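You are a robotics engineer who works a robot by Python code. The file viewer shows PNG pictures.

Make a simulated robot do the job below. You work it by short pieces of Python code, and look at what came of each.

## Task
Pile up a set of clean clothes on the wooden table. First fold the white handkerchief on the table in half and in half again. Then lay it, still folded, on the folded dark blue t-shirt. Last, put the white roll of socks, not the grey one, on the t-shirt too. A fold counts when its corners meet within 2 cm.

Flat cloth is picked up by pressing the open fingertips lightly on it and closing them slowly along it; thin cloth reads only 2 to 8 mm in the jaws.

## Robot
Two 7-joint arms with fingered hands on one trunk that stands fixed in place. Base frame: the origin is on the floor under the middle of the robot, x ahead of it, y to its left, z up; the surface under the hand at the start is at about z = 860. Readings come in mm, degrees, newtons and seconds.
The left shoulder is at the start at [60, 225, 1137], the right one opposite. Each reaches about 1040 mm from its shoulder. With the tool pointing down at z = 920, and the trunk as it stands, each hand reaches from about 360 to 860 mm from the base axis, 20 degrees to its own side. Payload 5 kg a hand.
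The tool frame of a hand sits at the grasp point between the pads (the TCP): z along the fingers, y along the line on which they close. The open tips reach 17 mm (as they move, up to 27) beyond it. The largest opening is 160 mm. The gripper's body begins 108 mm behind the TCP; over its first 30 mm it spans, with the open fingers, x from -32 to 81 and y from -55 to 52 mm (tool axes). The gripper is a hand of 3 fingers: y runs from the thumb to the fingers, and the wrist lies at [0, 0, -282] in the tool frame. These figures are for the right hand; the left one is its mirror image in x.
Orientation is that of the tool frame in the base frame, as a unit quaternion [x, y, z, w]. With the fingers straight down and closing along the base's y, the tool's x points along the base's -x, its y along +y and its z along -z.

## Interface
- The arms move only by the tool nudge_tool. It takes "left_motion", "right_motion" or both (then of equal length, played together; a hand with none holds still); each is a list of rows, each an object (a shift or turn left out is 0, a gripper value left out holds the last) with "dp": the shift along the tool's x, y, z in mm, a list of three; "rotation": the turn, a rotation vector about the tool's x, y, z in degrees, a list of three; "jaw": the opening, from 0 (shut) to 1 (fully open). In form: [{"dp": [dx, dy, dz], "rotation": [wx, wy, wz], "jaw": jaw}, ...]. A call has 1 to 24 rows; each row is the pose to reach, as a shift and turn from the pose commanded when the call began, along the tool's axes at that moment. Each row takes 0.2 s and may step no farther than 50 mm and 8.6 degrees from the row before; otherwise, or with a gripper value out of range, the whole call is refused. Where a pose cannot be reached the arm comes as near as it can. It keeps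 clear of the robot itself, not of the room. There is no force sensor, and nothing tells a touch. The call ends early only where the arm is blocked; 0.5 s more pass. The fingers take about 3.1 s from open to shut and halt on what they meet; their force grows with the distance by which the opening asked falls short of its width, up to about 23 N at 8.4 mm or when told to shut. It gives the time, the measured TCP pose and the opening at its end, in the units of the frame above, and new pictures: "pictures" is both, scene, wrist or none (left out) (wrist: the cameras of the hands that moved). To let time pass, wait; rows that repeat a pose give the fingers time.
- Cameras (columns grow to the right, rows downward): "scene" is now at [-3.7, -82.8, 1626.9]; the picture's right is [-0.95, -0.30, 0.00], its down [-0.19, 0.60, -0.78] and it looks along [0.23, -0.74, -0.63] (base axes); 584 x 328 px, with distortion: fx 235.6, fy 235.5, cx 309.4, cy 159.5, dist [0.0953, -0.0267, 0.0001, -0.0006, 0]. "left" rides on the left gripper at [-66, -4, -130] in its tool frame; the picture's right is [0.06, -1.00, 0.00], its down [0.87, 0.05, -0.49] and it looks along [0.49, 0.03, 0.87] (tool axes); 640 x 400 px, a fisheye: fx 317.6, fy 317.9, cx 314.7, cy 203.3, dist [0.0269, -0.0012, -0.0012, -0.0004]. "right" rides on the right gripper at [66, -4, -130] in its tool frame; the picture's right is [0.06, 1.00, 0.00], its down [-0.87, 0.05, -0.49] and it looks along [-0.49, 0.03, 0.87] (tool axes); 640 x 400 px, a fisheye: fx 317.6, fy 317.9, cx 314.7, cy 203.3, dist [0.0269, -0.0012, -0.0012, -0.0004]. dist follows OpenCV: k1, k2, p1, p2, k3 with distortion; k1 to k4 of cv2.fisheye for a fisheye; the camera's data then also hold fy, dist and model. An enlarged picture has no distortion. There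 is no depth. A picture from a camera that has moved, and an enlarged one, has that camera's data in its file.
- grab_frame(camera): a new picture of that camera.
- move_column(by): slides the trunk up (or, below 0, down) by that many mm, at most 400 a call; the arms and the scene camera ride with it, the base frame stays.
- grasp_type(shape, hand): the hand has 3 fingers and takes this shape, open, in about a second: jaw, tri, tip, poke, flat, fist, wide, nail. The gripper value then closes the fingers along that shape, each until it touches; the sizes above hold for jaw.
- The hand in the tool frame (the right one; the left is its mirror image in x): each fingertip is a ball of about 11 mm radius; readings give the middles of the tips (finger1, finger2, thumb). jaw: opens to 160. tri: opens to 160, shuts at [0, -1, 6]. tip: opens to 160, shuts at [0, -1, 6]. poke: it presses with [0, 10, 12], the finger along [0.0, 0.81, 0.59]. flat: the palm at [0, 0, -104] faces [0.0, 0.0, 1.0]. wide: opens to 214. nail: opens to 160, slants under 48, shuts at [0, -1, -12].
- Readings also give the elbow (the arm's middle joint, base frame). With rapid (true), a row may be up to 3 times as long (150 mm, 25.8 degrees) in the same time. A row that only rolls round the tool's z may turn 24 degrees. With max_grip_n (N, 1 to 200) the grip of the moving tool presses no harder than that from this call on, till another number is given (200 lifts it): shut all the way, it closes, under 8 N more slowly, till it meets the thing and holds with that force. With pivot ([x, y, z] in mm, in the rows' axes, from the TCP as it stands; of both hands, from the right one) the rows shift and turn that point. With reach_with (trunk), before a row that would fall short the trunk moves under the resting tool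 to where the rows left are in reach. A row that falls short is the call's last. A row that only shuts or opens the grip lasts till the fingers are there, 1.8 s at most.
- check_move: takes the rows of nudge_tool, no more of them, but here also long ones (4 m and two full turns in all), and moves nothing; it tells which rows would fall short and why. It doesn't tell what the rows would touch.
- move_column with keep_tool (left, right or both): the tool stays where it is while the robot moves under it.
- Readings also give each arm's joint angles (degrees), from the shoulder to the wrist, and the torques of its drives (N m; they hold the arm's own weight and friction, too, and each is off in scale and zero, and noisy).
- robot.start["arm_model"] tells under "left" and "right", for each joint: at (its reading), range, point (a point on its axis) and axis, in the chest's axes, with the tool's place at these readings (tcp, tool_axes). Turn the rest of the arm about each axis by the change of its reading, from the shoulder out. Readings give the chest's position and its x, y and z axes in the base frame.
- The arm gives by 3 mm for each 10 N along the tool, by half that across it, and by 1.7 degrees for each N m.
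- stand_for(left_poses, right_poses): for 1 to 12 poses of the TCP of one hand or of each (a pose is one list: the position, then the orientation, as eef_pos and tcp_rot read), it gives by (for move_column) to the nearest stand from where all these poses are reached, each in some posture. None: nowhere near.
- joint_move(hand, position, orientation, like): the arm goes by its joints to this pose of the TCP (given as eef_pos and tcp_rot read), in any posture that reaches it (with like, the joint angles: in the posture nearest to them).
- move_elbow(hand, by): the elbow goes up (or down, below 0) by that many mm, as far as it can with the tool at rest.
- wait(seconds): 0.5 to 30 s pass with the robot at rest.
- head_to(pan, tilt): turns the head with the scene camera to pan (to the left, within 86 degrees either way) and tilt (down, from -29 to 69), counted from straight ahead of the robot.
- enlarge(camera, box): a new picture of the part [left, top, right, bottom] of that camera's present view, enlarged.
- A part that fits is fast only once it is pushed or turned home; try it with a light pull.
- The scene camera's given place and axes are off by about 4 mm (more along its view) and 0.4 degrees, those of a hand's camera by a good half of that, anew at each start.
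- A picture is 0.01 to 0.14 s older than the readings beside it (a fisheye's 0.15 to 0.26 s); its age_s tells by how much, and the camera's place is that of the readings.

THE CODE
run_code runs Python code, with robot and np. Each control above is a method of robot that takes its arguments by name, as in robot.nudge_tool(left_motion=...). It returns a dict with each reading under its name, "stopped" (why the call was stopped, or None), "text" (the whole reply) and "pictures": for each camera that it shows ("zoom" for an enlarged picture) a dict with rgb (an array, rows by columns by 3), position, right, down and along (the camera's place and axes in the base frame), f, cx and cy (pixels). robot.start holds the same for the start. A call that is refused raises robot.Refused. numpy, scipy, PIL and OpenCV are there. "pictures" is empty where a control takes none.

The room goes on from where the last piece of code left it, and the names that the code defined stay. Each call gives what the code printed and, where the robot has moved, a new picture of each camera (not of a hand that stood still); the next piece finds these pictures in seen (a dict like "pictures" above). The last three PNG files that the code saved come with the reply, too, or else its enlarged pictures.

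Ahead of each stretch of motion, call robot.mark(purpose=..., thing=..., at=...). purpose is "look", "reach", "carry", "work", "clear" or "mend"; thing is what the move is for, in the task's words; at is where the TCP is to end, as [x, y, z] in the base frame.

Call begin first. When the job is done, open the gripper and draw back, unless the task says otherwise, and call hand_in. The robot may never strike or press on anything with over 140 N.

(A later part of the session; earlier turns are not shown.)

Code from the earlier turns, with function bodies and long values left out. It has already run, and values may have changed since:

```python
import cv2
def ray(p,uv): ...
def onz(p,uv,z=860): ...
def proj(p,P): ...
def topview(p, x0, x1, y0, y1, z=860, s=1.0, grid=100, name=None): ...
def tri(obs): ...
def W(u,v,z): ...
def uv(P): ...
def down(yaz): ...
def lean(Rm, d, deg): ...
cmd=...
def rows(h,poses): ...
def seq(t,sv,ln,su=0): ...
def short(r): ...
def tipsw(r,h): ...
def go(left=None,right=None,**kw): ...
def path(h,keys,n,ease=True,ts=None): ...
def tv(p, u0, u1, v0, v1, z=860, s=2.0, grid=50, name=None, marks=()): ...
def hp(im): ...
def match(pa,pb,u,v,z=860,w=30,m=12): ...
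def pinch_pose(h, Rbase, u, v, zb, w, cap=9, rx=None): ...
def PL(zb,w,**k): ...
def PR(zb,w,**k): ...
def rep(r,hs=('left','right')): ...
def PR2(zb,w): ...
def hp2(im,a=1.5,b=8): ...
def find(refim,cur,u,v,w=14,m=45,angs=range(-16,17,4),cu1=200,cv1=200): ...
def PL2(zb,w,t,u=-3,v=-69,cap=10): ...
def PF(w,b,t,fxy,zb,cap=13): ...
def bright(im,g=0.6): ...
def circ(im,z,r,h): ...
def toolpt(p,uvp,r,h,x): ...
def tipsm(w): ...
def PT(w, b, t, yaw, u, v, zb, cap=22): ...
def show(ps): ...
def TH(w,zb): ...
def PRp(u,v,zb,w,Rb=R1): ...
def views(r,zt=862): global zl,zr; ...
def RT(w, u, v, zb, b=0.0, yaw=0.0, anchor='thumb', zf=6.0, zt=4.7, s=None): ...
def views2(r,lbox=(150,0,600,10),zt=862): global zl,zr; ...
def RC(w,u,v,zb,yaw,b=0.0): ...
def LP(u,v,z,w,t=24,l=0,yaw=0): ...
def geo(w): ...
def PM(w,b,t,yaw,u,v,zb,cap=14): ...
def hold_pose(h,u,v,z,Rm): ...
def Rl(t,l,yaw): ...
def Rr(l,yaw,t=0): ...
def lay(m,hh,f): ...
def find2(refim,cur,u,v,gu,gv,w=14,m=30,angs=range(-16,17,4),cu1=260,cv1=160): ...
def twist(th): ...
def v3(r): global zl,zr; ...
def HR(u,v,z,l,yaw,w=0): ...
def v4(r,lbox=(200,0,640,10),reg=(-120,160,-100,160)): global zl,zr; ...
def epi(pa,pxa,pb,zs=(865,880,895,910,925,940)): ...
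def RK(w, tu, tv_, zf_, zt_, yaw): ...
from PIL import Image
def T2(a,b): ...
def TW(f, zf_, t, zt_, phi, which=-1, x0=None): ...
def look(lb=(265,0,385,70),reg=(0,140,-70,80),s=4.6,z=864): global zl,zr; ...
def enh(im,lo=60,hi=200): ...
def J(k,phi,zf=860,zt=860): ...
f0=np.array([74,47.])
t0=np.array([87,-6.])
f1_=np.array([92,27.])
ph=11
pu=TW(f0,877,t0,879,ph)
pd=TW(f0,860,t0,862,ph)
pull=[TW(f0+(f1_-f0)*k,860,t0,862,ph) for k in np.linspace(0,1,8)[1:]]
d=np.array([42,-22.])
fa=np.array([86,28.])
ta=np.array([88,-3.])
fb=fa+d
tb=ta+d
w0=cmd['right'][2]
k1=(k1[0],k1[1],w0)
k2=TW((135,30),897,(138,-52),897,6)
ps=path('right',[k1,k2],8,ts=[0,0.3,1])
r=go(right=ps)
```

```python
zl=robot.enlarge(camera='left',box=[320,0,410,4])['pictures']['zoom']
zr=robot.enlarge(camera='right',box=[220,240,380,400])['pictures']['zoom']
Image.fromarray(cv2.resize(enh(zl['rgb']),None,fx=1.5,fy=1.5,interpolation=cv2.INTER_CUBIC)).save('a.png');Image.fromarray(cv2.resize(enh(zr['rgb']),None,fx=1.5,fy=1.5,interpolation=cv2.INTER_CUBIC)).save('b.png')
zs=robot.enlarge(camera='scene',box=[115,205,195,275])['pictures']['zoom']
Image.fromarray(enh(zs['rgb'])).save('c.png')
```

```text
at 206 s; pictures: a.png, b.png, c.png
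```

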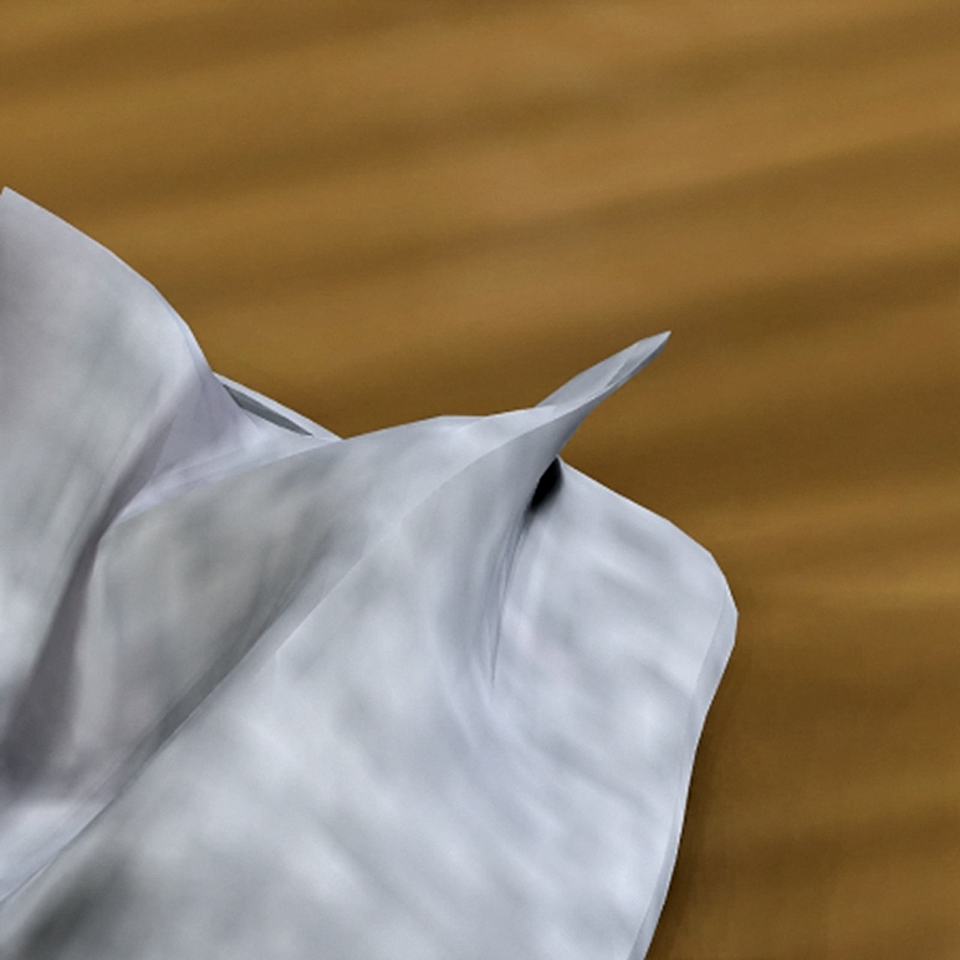

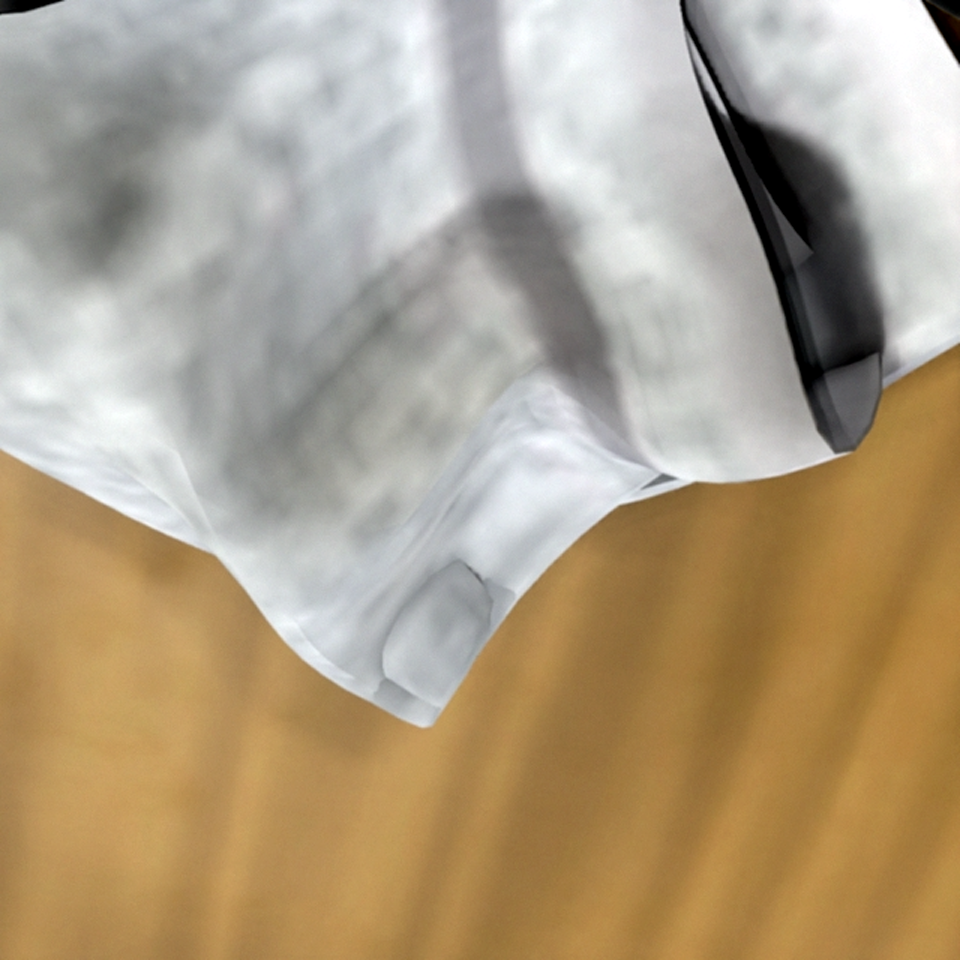

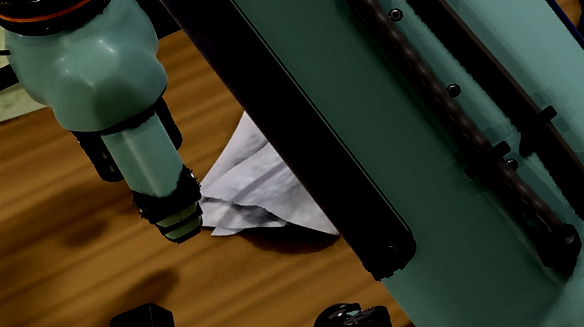

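```python
zl=robot.enlarge(camera='left',box=[230,0,420,4])['pictures']['zoom']
zr=robot.enlarge(camera='right',box=[160,130,430,400])['pictures']['zoom']
Image.fromarray(cv2.resize(enh(zl['rgb']),None,fx=1.5,fy=1.5,interpolation=cv2.INTER_CUBIC)).save('a.png');Image.fromarray(cv2.resize(enh(zr['rgb']),None,fx=1.5,fy=1.5,interpolation=cv2.INTER_CUBIC)).save('b.png')
```

```text
at 206 s; pictures: a.png, b.png
```

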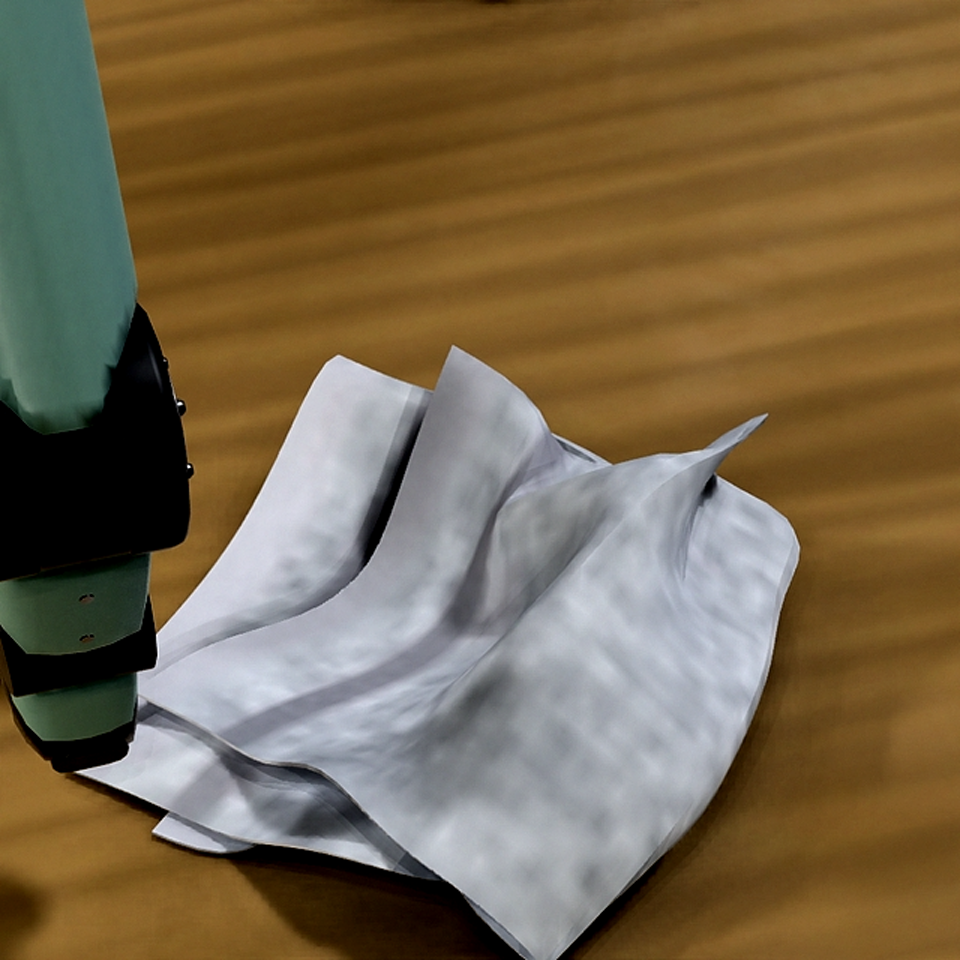

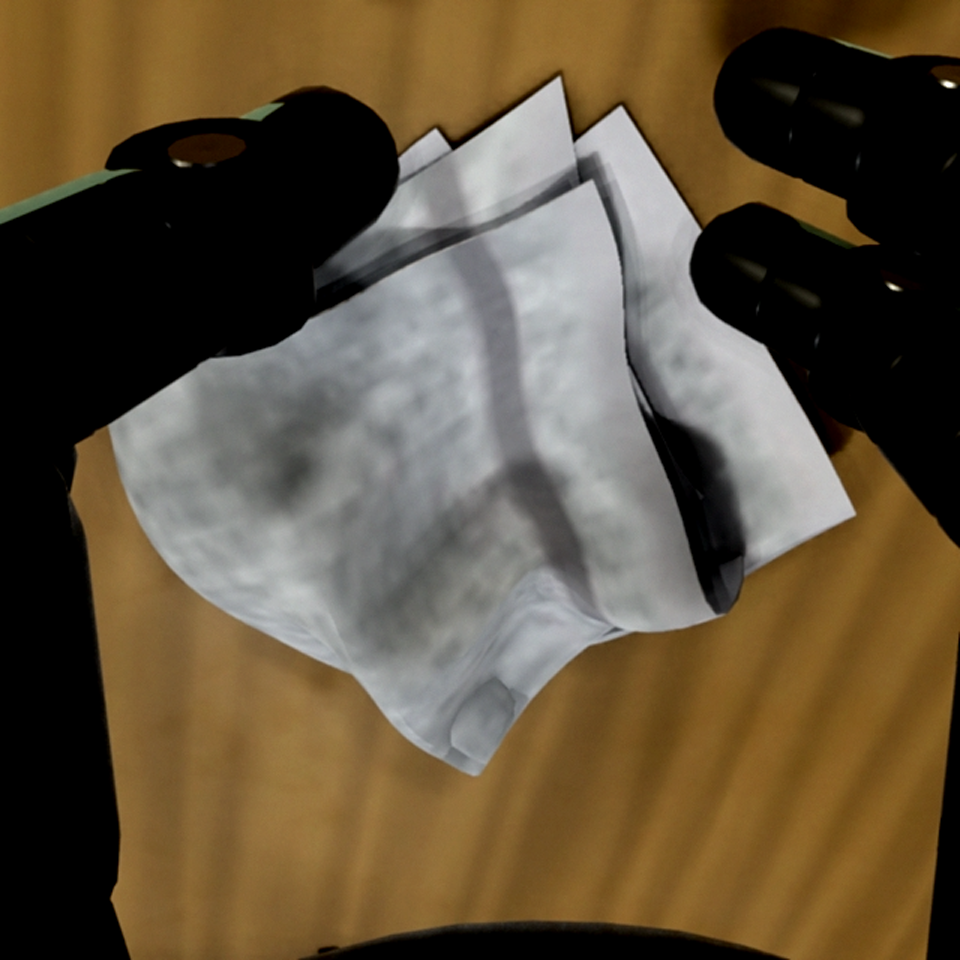

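```python
for nm,a,b in [('Eb',(335,355),(855,514)),('Et',(452,346),(718,613)),('Et2',(452,346),(706,595)),('spike',(767,414),(476,775)),('C',(153,831),(436,128)),('D',(137,693),(592,180)),('dent',(505,505),(540,572)),('Etknee',(545,425),(625,630))]:
    print(nm,T2(np.array(a)/1.5,np.array(b)/1.5))
for px in [(800,545),(790,520),(765,690),(720,790),(545,975)]:
    print(px,[np.ravel(uv(onz(zl,np.array(px)/1.5,z))).tolist() for z in (865,875,885,895)])
for px in [(345,670),(260,635),(170,570),(110,440)]:
    print('R',px,[np.ravel(uv(onz(zr,np.array(px)/1.5,z))).tolist() for z in (865,875,885,895)])
print(uv(zr['position']),zr['position'][2])
```

```text
Eb ([70.1, 75.1], np.float64(882.3), [1.0, 1.0])
Et ([48.9, 45.1], np.float64(896.7), [0.9, 0.9])
Et2 ([50.6, 42.4], np.float64(896.5), [1.2, 1.2])
spike ([-6.4, 0.8], np.float64(899.7), [1.2, 1.2])
C ([134.6, -34.5], np.float64(861.6), [0.1, 0.1])
D ([131.7, -0.5], np.float64(867.3), [0.1, 0.1])
dent ([46.6, 5.4], np.float64(888.8), [1.1, 1.1])
Etknee ([32.0, 28.9], np.float64(887.9), [1.2, 1.2])
(800, 545) [[-21.9, 6.6], [-15.5, -6.5], [-9.1, -19.5], [-2.7, -32.5]]
(790, 520) [[-22.3, 15.0], [-15.9, 1.6], [-9.5, -11.8], [-3.0, -25.2]]
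(765, 690) [[-1.0, -34.1], [4.5, -45.3], [9.9, -56.4], [15.4, -67.6]]
(720, 790) [[16.5, -58.8], [21.2, -68.8], [25.8, -78.8], [30.4, -88.9]]
(545, 975) [[63.5, -95.9], [66.0, -104.2], [68.5, -112.5], [70.9, -120.9]]
R (345, 670) [[-19.4, -34.0], [-7.9, -33.7], [3.5, -33.4], [15.0, -33.2]]
R (260, 635) [[-10.5, -57.4], [0.5, -55.9], [11.4, -54.4], [22.4, -52.8]]
R (170, 570) [[7.7, -81.5], [17.7, -78.6], [27.7, -75.8], [37.7, -73.0]]
R (110, 440) [[45.1, -97.1], [53.1, -93.5], [61.1, -89.8], [69.0, -86.1]]
[193. -29.] 1050.5
at 206 s; pictures: none, as the robot has not moved
```

```python
f0=np.array([65,15.]);t0=np.array([8,-48.]);f1_=f0+40*np.array([0.64,0.77])
pu=TW(f0,905,t0,905,0,which=1);print(TW.info)
pd=TW(f0,865.5,t0,865.5,0,which=1)
robot.mark(purpose='work',thing='fold the white handkerchief (smooth out the tuck)',at=list(map(float,pd[0])))
mid=TW((110,25),912,(80,-50),912,0,which=1)
ps=path('right',[mid,pu,pd],14,ts=[0,0.28,0.6,1])
r=go(right=ps)
rep(r,['right']);look(lb=(225,0,425,10),reg=(-30,170,-110,100),s=3.2)
```

```text
(array([ 61.7, -57.8,  -0.8]), array([39.6, 31. ]), np.float64(905.0))
right max step 21.4 6.1
right err [ 1.3 -0.7  0.9] [ 0.2 -0.3 -0.1] width 62.1
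right tipbottom [866.1 866.  865.5] uv [[63.7, 15.3], [39.5, 32.6], [7.2, -47.7]] tool [[14.3, 40.4, 6.1], [-15.4, 42.2, 6.1], [0.0, -43.0, 5.1]] tq [-7.63, -16.26, 3.42, -6.49, -0.22, 0.19, 0.23]
at 210 s; pictures: scene, right, a.png, b.png, c.png
```

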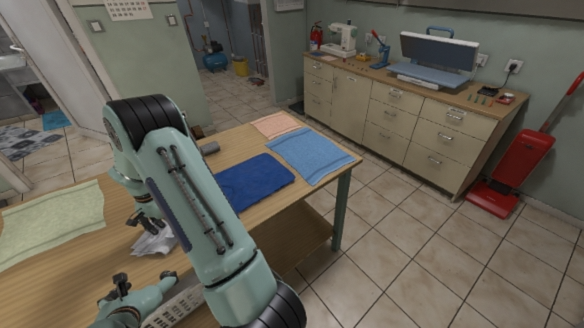

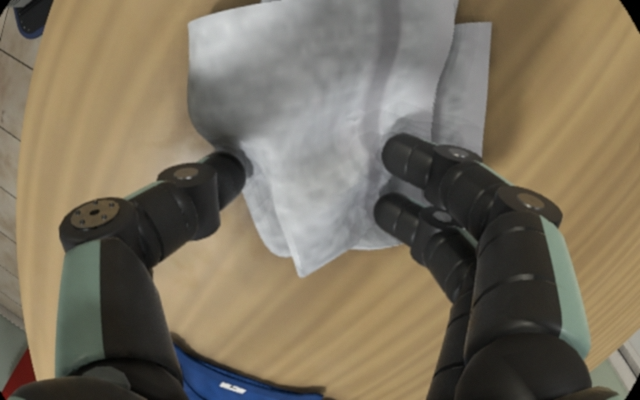

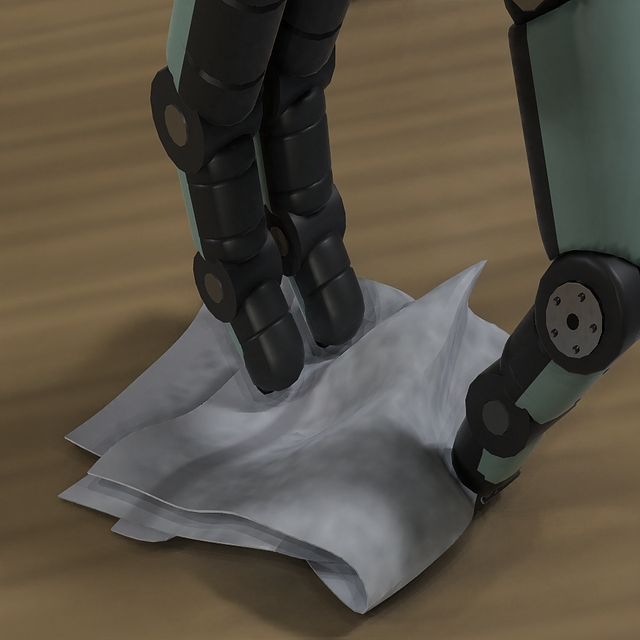

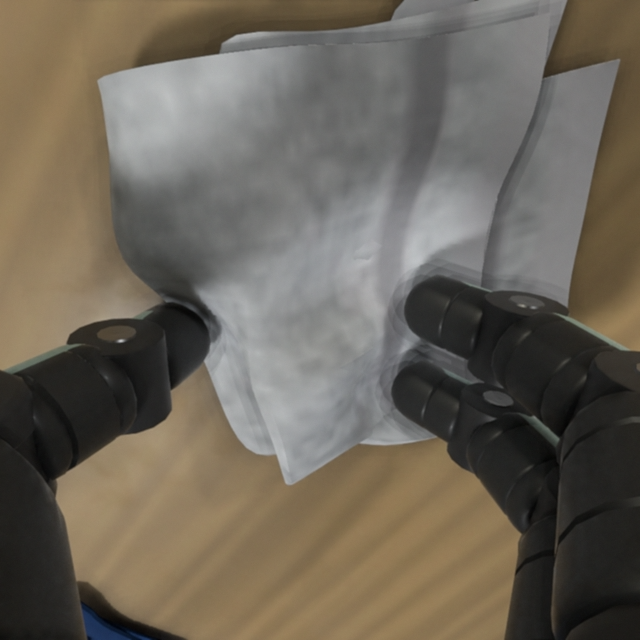

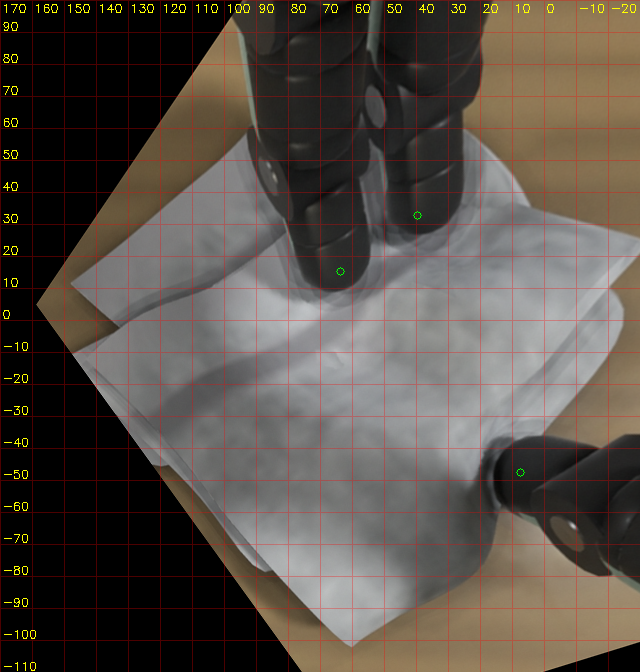

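```python
ps=[TW(f0,864,t0,863,0,which=1)]+[TW(f0+(f1_-f0)*k,864,t0,863,0,which=1) for k in (0.12,0.24,0.36,0.48,0.6)]
r=go(right=ps)
rep(r,['right']);look(lb=(225,0,425,10),reg=(-30,170,-110,100),s=3.2)
```

```text
right err [ 0.6 -0.5  0.2] [ 0.1 -0.3 -0.3] width 87.5
right tipbottom [863.9 864.2 862. ] uv [[79.3, 33.1], [57.6, 54.6], [6.8, -48.6]] tool [[15.1, 52.8, 6.2], [-14.9, 58.7, 5.9], [-0.1, -55.4, 5.3]] tq [-8.85, -16.13, 3.48, -6.7, -0.18, -0.02, 0.12]
at 211 s; pictures: scene, right, a.png, b.png, c.png
```

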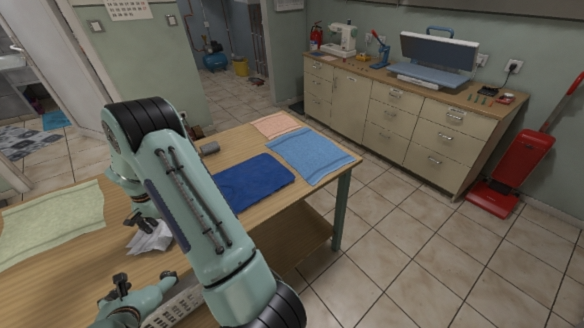

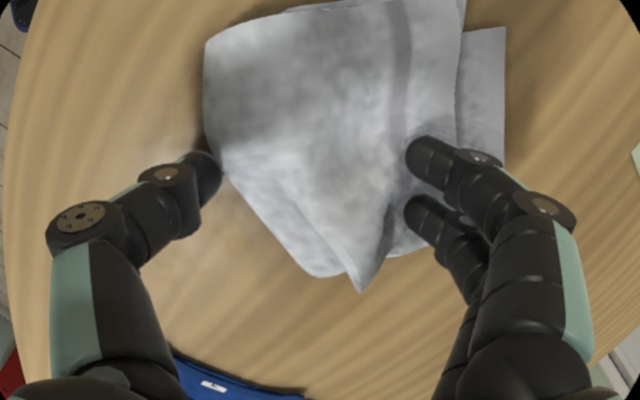

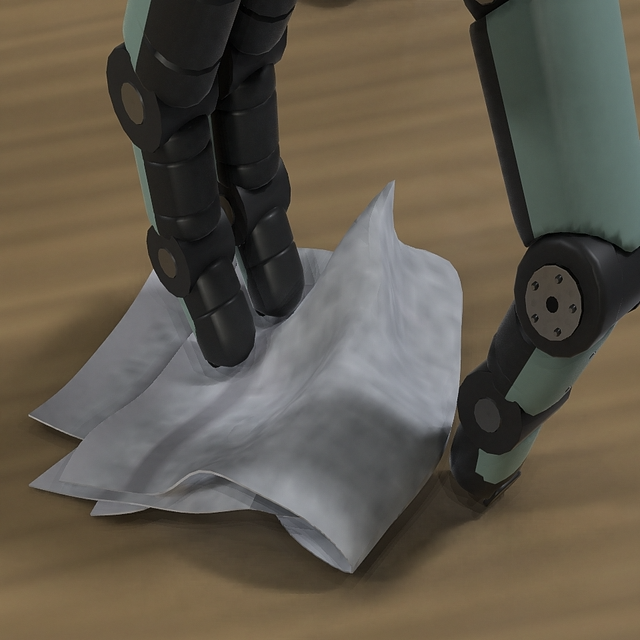

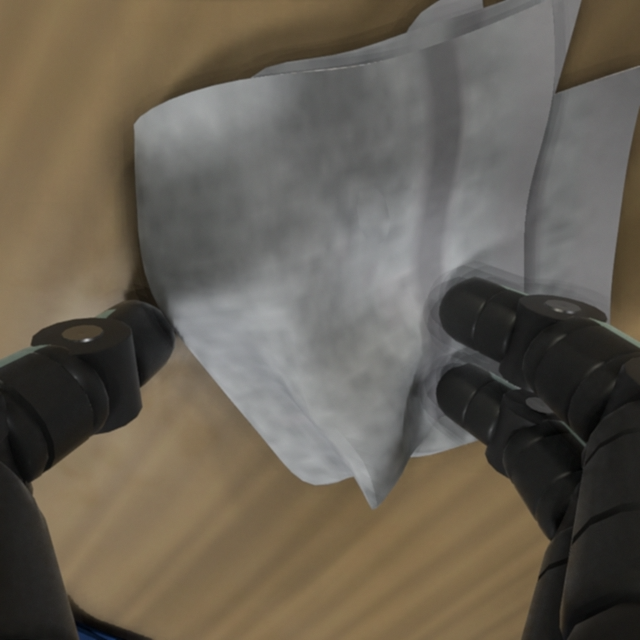

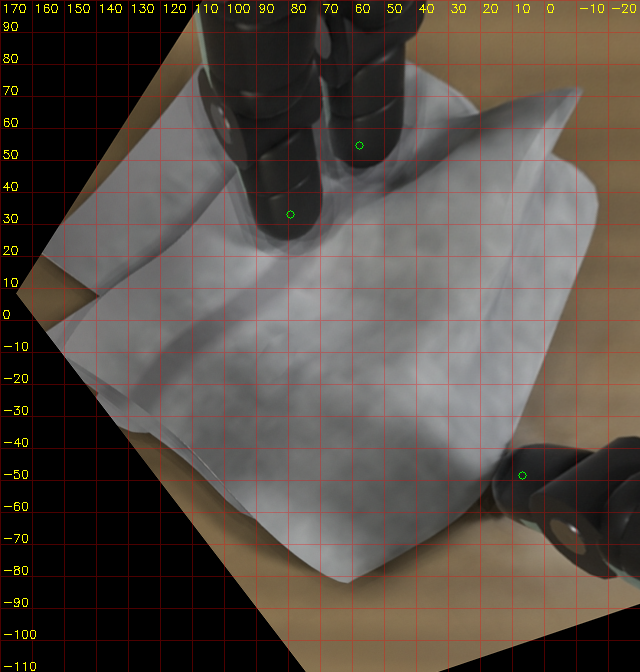

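```python
fc=f0+(f1_-f0)*0.6
k1=TW(fc,880,t0,882,0,which=1)
k2=TW((84,38),915,(10,0),915,0,which=1);print(TW.info)
robot.mark(purpose='mend',thing='tuck in the white handkerchief',at=list(map(float,k2[0])))
ps=path('right',[k1,k2],8,ts=[0,0.3,1])
r=go(right=ps)
rep(r,['right'])
zl=robot.enlarge(camera='left',box=[215,0,415,4])['pictures']['zoom']
zr=robot.enlarge(camera='right',box=[120,0,480,360])['pictures']['zoom']
def sv2():
    Image.fromarray(cv2.resize(enh(zl['rgb']),None,fx=1.5,fy=1.5,interpolation=cv2.INTER_CUBIC)).save('a.png');Image.fromarray(cv2.resize(enh(zr['rgb']),None,fx=1.5,fy=1.5,interpolation=cv2.INTER_CUBIC)).save('b.png')
sv2()
```

```text
(array([ 59.9, -37.3,  -0.8]), array([65.8, 61.9]), np.float64(915.0))
right max step 10.3 4.4
right err [ 0.2 -0.9 -1. ] [0.1 0.  0. ] width 59.8
right tipbottom [913.8 913.2 913.1] uv [[83.4, 38.0], [66.2, 63.1], [9.0, 0.1]] tool [[15.5, 40.9, 5.8], [-14.9, 42.4, 6.4], [0.6, -41.3, 5.3]] tq [-9.94, -16.69, 4.26, -7.51, -0.11, 0.13, 0.18]
at 213 s; pictures: scene, right, a.png, b.png
```

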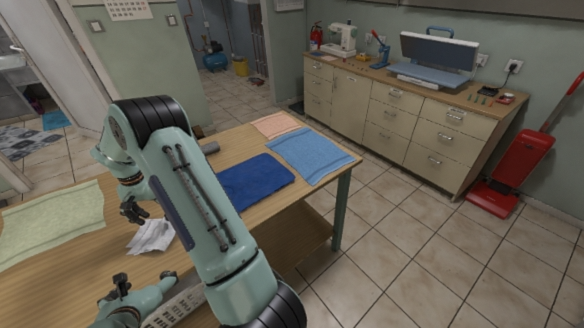

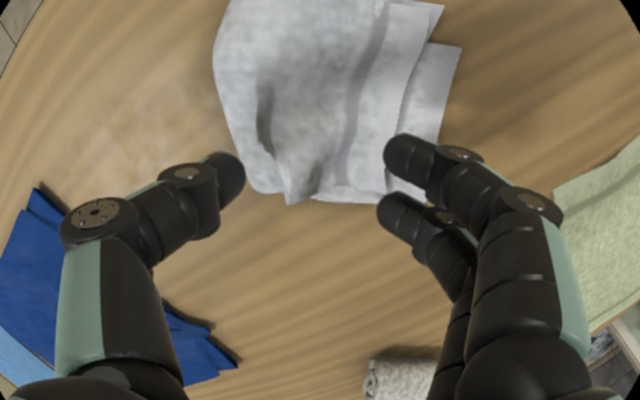

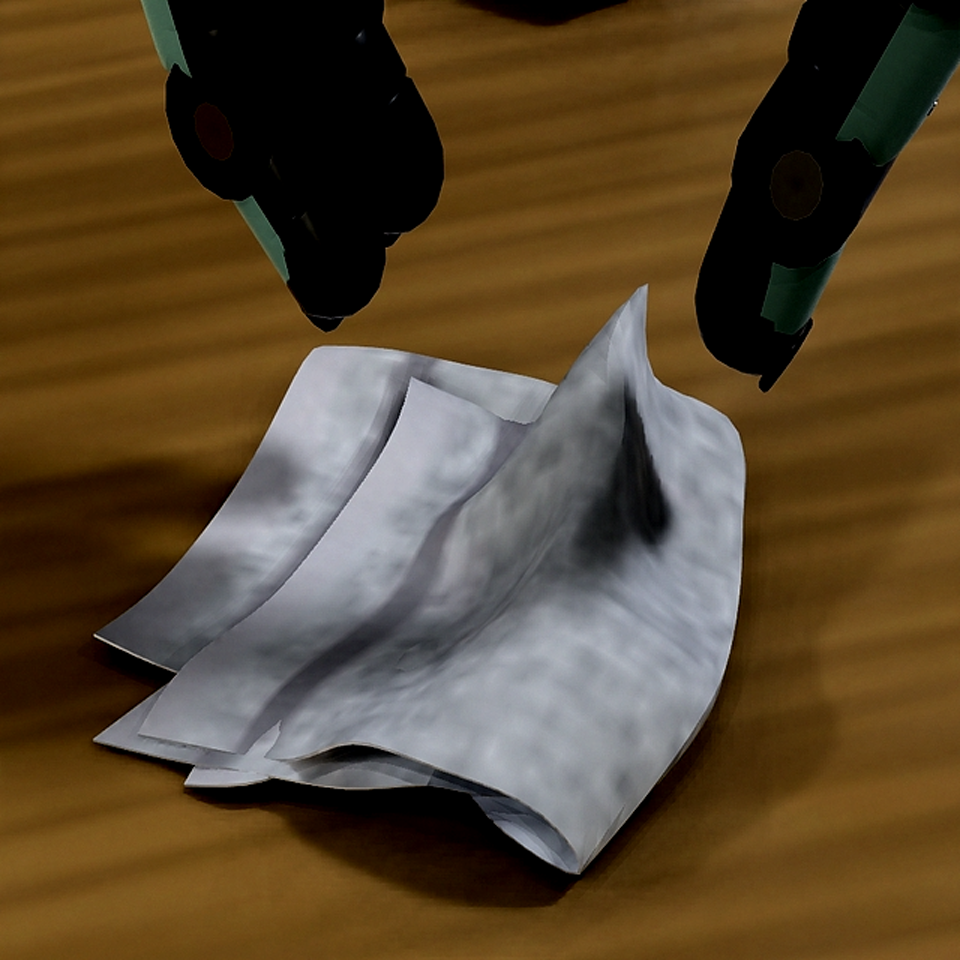

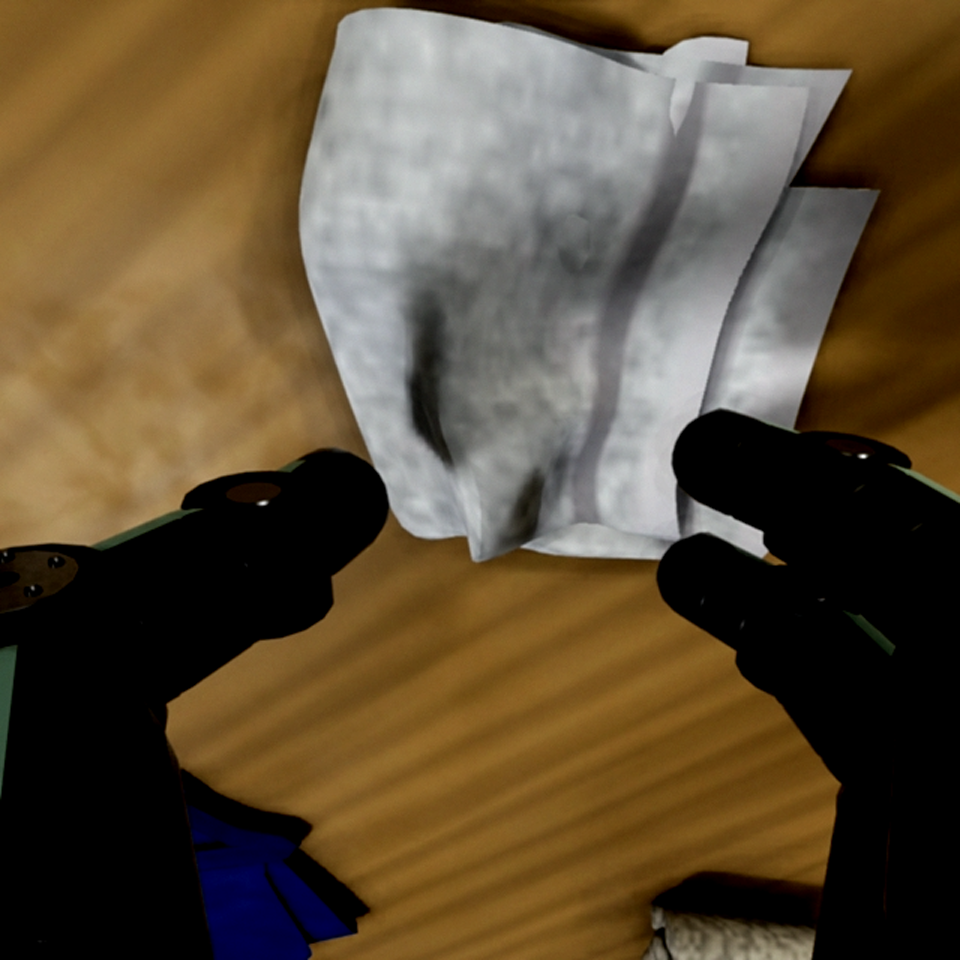

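```python
for nm,a,b in [('spike',(645,285),(478,560)),('knee',(742,440),(402,525)),('Et',(410,378),(680,538)),('Eb',(315,348),(768,555)),('B',(94,636),(880,190)),('A',(93,740),(852,70)),('D',(138,735),(808,88)),('C',(184,786),(748,42)),('F',(580,875),(340,22)),('Fmid',(728,670),(300,225)),('hollow',(660,535),(425,310))]:
    print(nm,T2(np.array(a)/1.5,np.array(b)/1.5))
tv(zr,-30,170,-110,110,z=875,s=3.2,grid=10,name='c.png',marks=uv(tipsw(r,'right')));print(uv(zr['position']),zr['position'][2])
```

```text
spike ([20.1, 36.1], np.float64(908.4), [0.1, 0.1])
knee ([-2.4, 24.7], np.float64(880.1), [0.3, 0.3])
Et ([66.4, 81.8], np.float64(872.8), [0.2, 0.2])
Eb ([87.6, 106.1], np.float64(870.1), [0.6, 0.6])
B ([156.7, 22.4], np.float64(866.8), [0.9, 0.9])
A ([161.4, -5.8], np.float64(862.7), [0.8, 0.8])
D ([150.6, -8.4], np.float64(863.7), [0.7, 0.7])
C ([142.4, -25.2], np.float64(862.2), [0.6, 0.6])
F ([62.9, -81.1], np.float64(869.7), [0.2, 0.2])
Fmid ([28.0, -53.6], np.float64(887.2), [2.8, 2.8])
hollow ([38.8, -23.0], np.float64(896.1), [6.6, 6.6])
[ 77.2 -29. ] 1061.6
at 213 s; pictures: c.png
```

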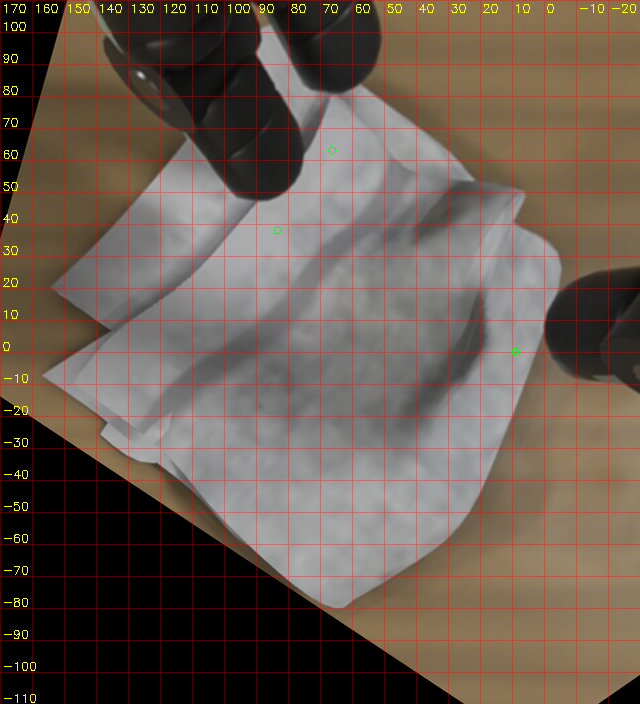

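```python
f0=np.array([83,41.]);t0=np.array([27,-9.]);f1_=f0+32*np.array([0.72,0.69])
pu=TW(f0,900,t0,900,0,which=1);print(TW.info)
pd=TW(f0,862,t0,860.5,0,which=1)
robot.mark(purpose='work',thing='fold the white handkerchief (smooth out the tuck)',at=list(map(float,TW(f1_,862,t0,860.5,0,which=1)[0])))
ps=path('right',[pu,pd],9,ts=[0,0.35,1])
r=go(right=ps)
rep(r,['right'])
zl=robot.enlarge(camera='left',box=[215,0,415,4])['pictures']['zoom']
zr=robot.enlarge(camera='right',box=[120,0,480,360])['pictures']['zoom'];sv2()
```

```text
(array([ 51.9, -53. ,  -0.9]), array([59. , 59.1]), np.float64(900.0))
right max step 8.3 5.6
right err [2.1 0.  2.8] [0.1 0.1 0.1] width 52.8
right tipbottom [863.3 864.6 863. ] uv [[84.0, 41.7], [60.1, 60.9], [27.6, -8.4]] tool [[15.0, 36.4, 7.0], [-15.6, 37.4, 5.7], [0.3, -37.5, 4.7]] tq [-8.83, -14.15, 3.0, -6.62, -0.2, -0.1, 0.11]
at 216 s; pictures: scene, right, a.png, b.png
```

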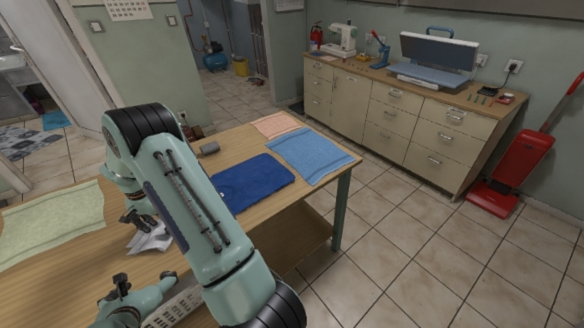

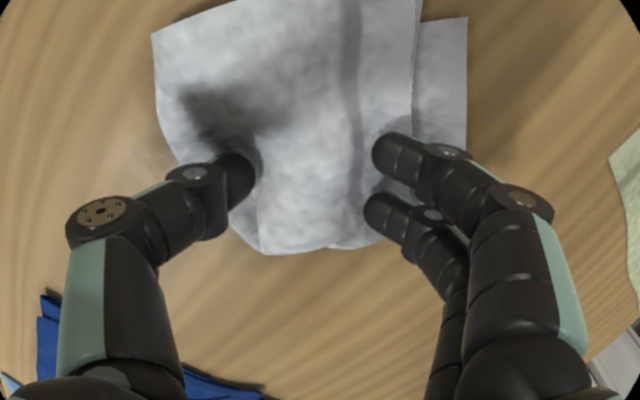

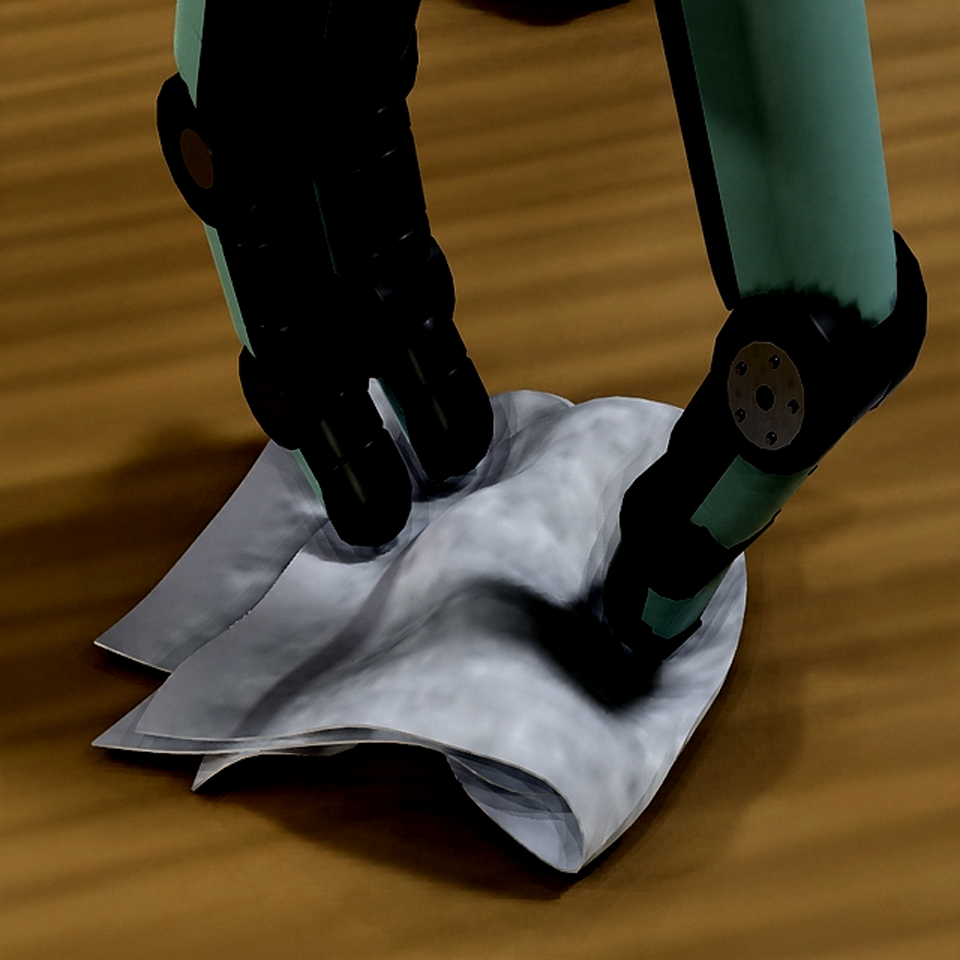

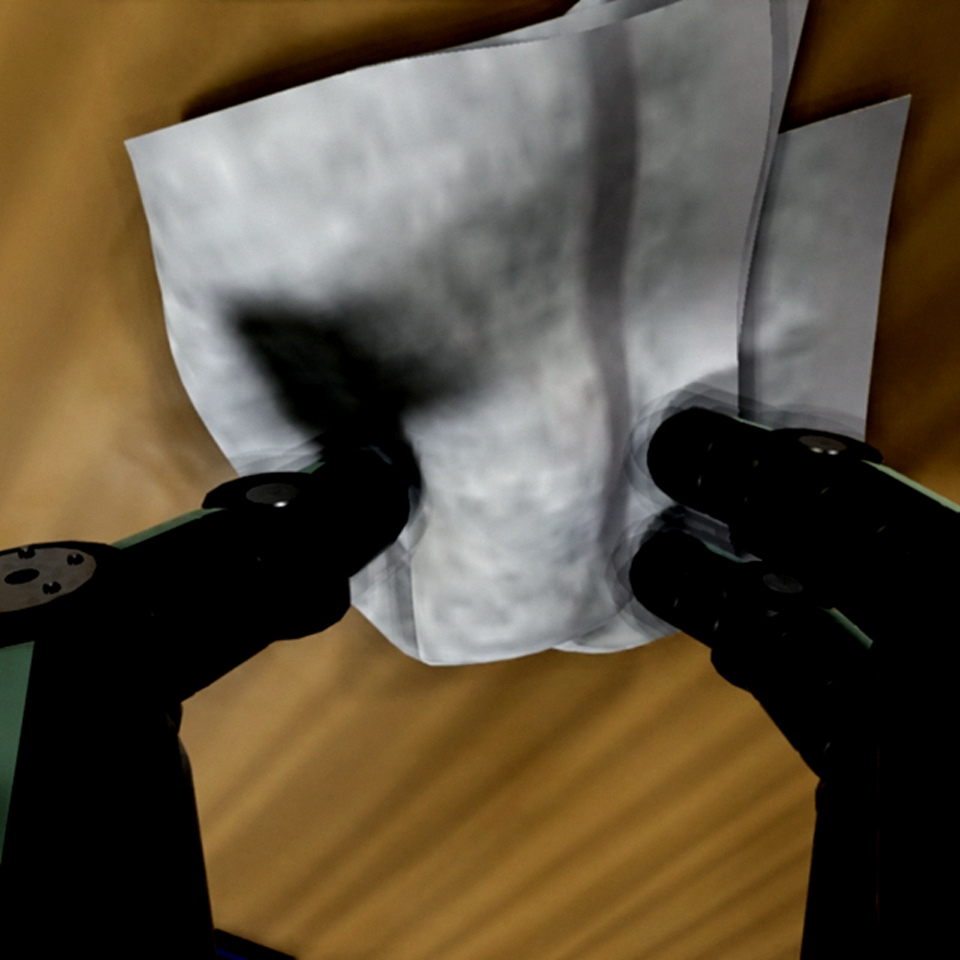

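```python
ps=[TW(f0+(f1_-f0)*k,862.5,t0,860.5,0,which=1) for k in np.linspace(0,1,9)[1:]]
r=go(right=ps)
rep(r,['right'])
zl=robot.enlarge(camera='left',box=[215,0,415,4])['pictures']['zoom']
zr=robot.enlarge(camera='right',box=[120,0,480,360])['pictures']['zoom'];sv2()
```

```text
right err [ 2.8 -0.5  1.8] [ 0.   0.2 -0.4] width 86.7
right tipbottom [862.3 864.2 861.8] uv [[106.7, 64.8], [82.3, 82.9], [25.6, -9.9]] tool [[14.9, 52.3, 7.4], [-15.4, 50.8, 5.5], [-0.3, -56.9, 5.0]] tq [-8.35, -16.06, 3.21, -5.88, -0.27, 0.24, 0.11]
at 219 s; pictures: scene, right, a.png, b.png
```

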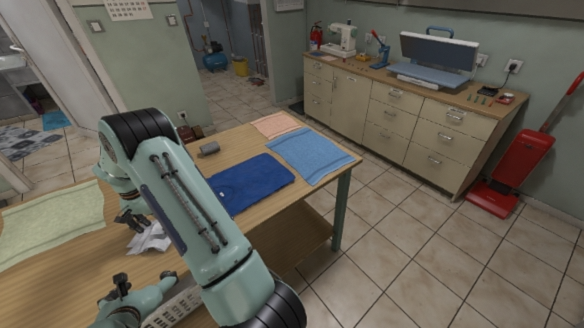

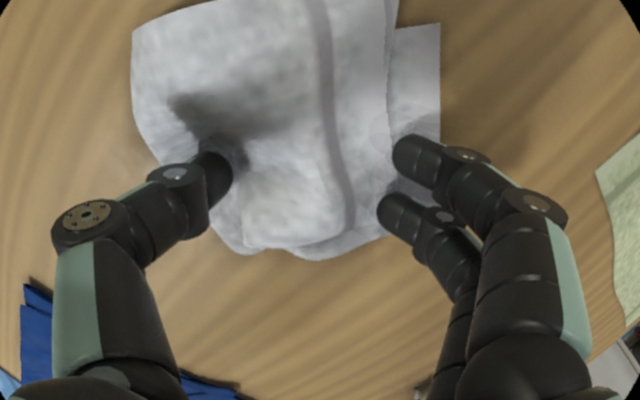

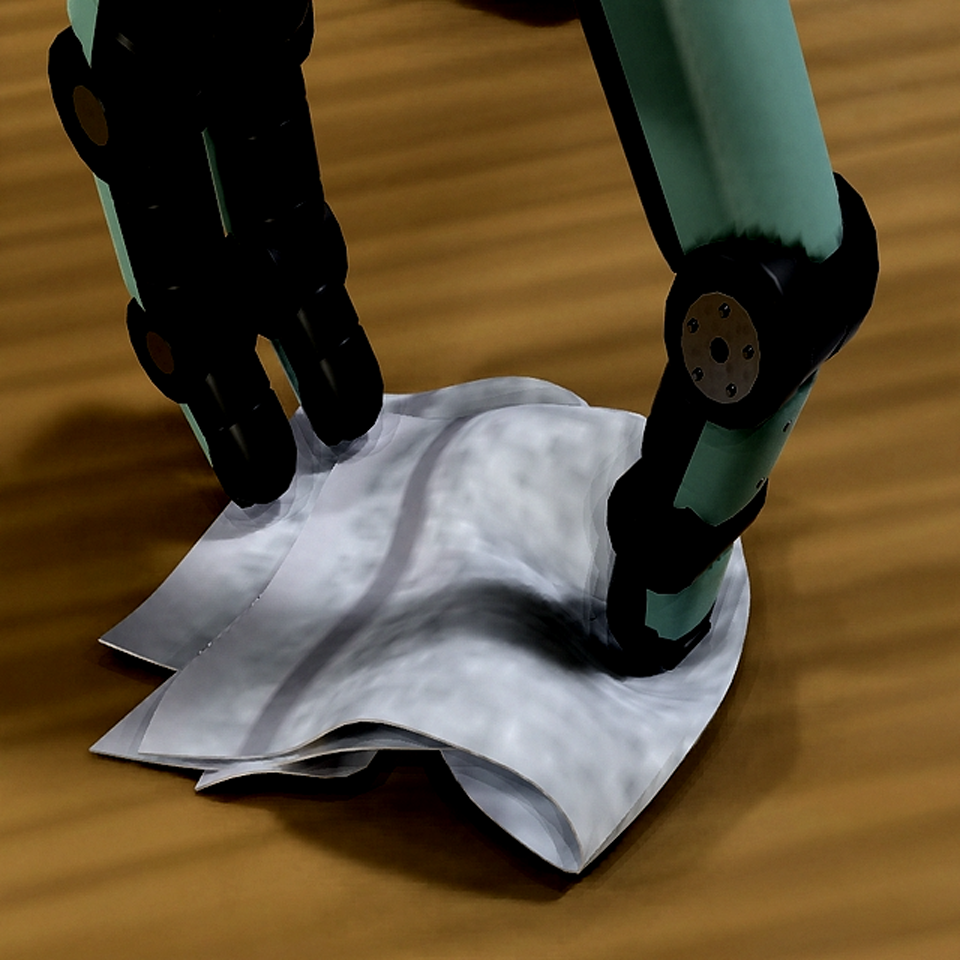

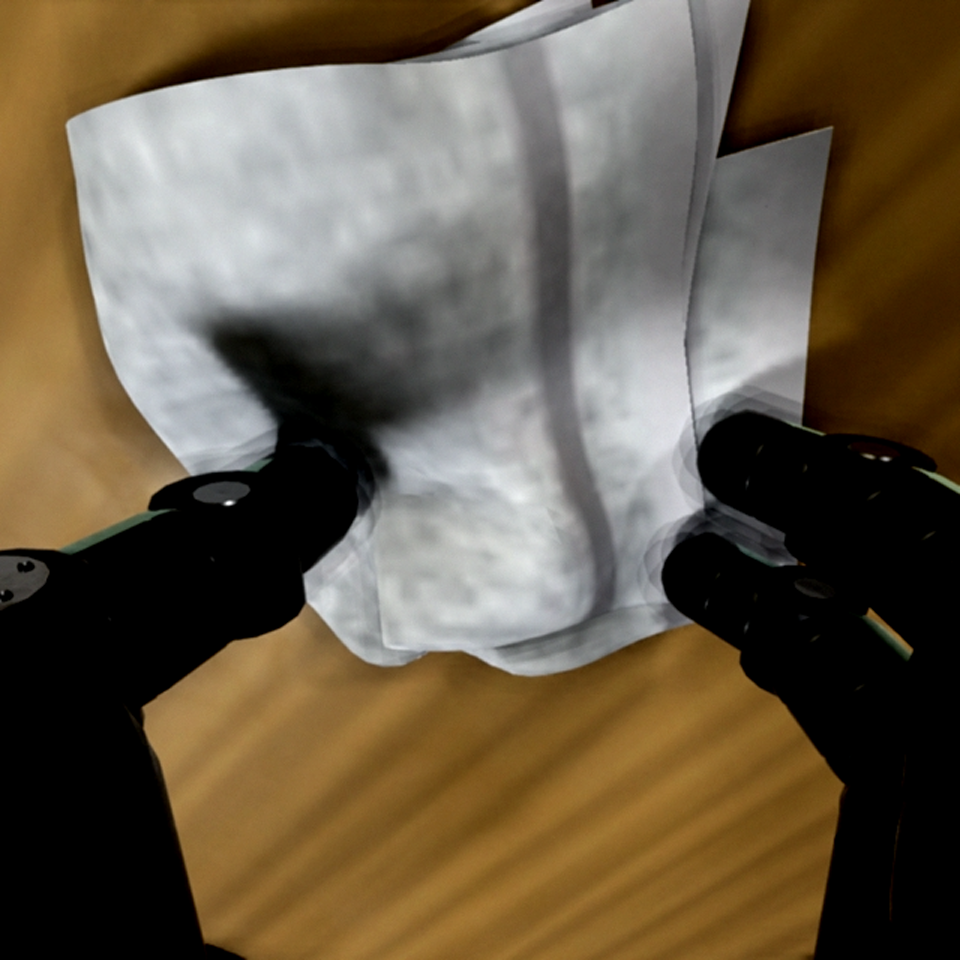

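```python
k1=TW(f1_,880,t0,885,0,which=1)
k2=TW((108,72),905,(148,22),905,0,which=-1);print(TW.info)
robot.mark(purpose='mend',thing='stray corner of the white handkerchief',at=list(map(float,k2[0])))
km=TW((115,70),915,(70,-5),915,0,which=1)
ps=path('right',[k1,km,k2],17,ts=[0,0.14,0.4,1])
print(robot.check_move(right_motion=rows('right',ps))['text'][:200])
r=go(right=ps)
rep(r,['right'])
zl=robot.enlarge(camera='left',box=[205,0,405,4])['pictures']['zoom']
zr=robot.enlarge(camera='right',box=[140,40,500,400])['pictures']['zoom'];sv2()
tv(zr,-20,190,-100,130,z=864,s=3.2,grid=10,name='c.png',marks=uv(tipsw(r,'right')));
```

```text
(array([  41.1, -114.7,   -1.1]), array([135.2,  84.6]), np.float64(905.0))
right max step 13.5 6.0
every row is in reach
right fingertips at the last pose, as now bent (base frame): [[660.0, -580.0, 916.0], [631.0, -587.0, 916.0], [616.0, -495.0, 916.0]]
right err [1.9 0.1 2. ] [ 0.3 -0.  -0. ] width 39.7
right tipbottom [905.6 906.2 906.6] uv [[136.1, 85.8], [109.1, 73.2], [149.3, 22.6]] tool [[14.9, 31.5, 6.8], [-14.9, 31.4, 6.1], [0.4, -31.4, 4.8]] tq [-10.65, -17.47, 1.36, -8.83, -0.34, 0.15, 0.12]
at 223 s; pictures: scene, right, a.png, b.png, c.png
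```

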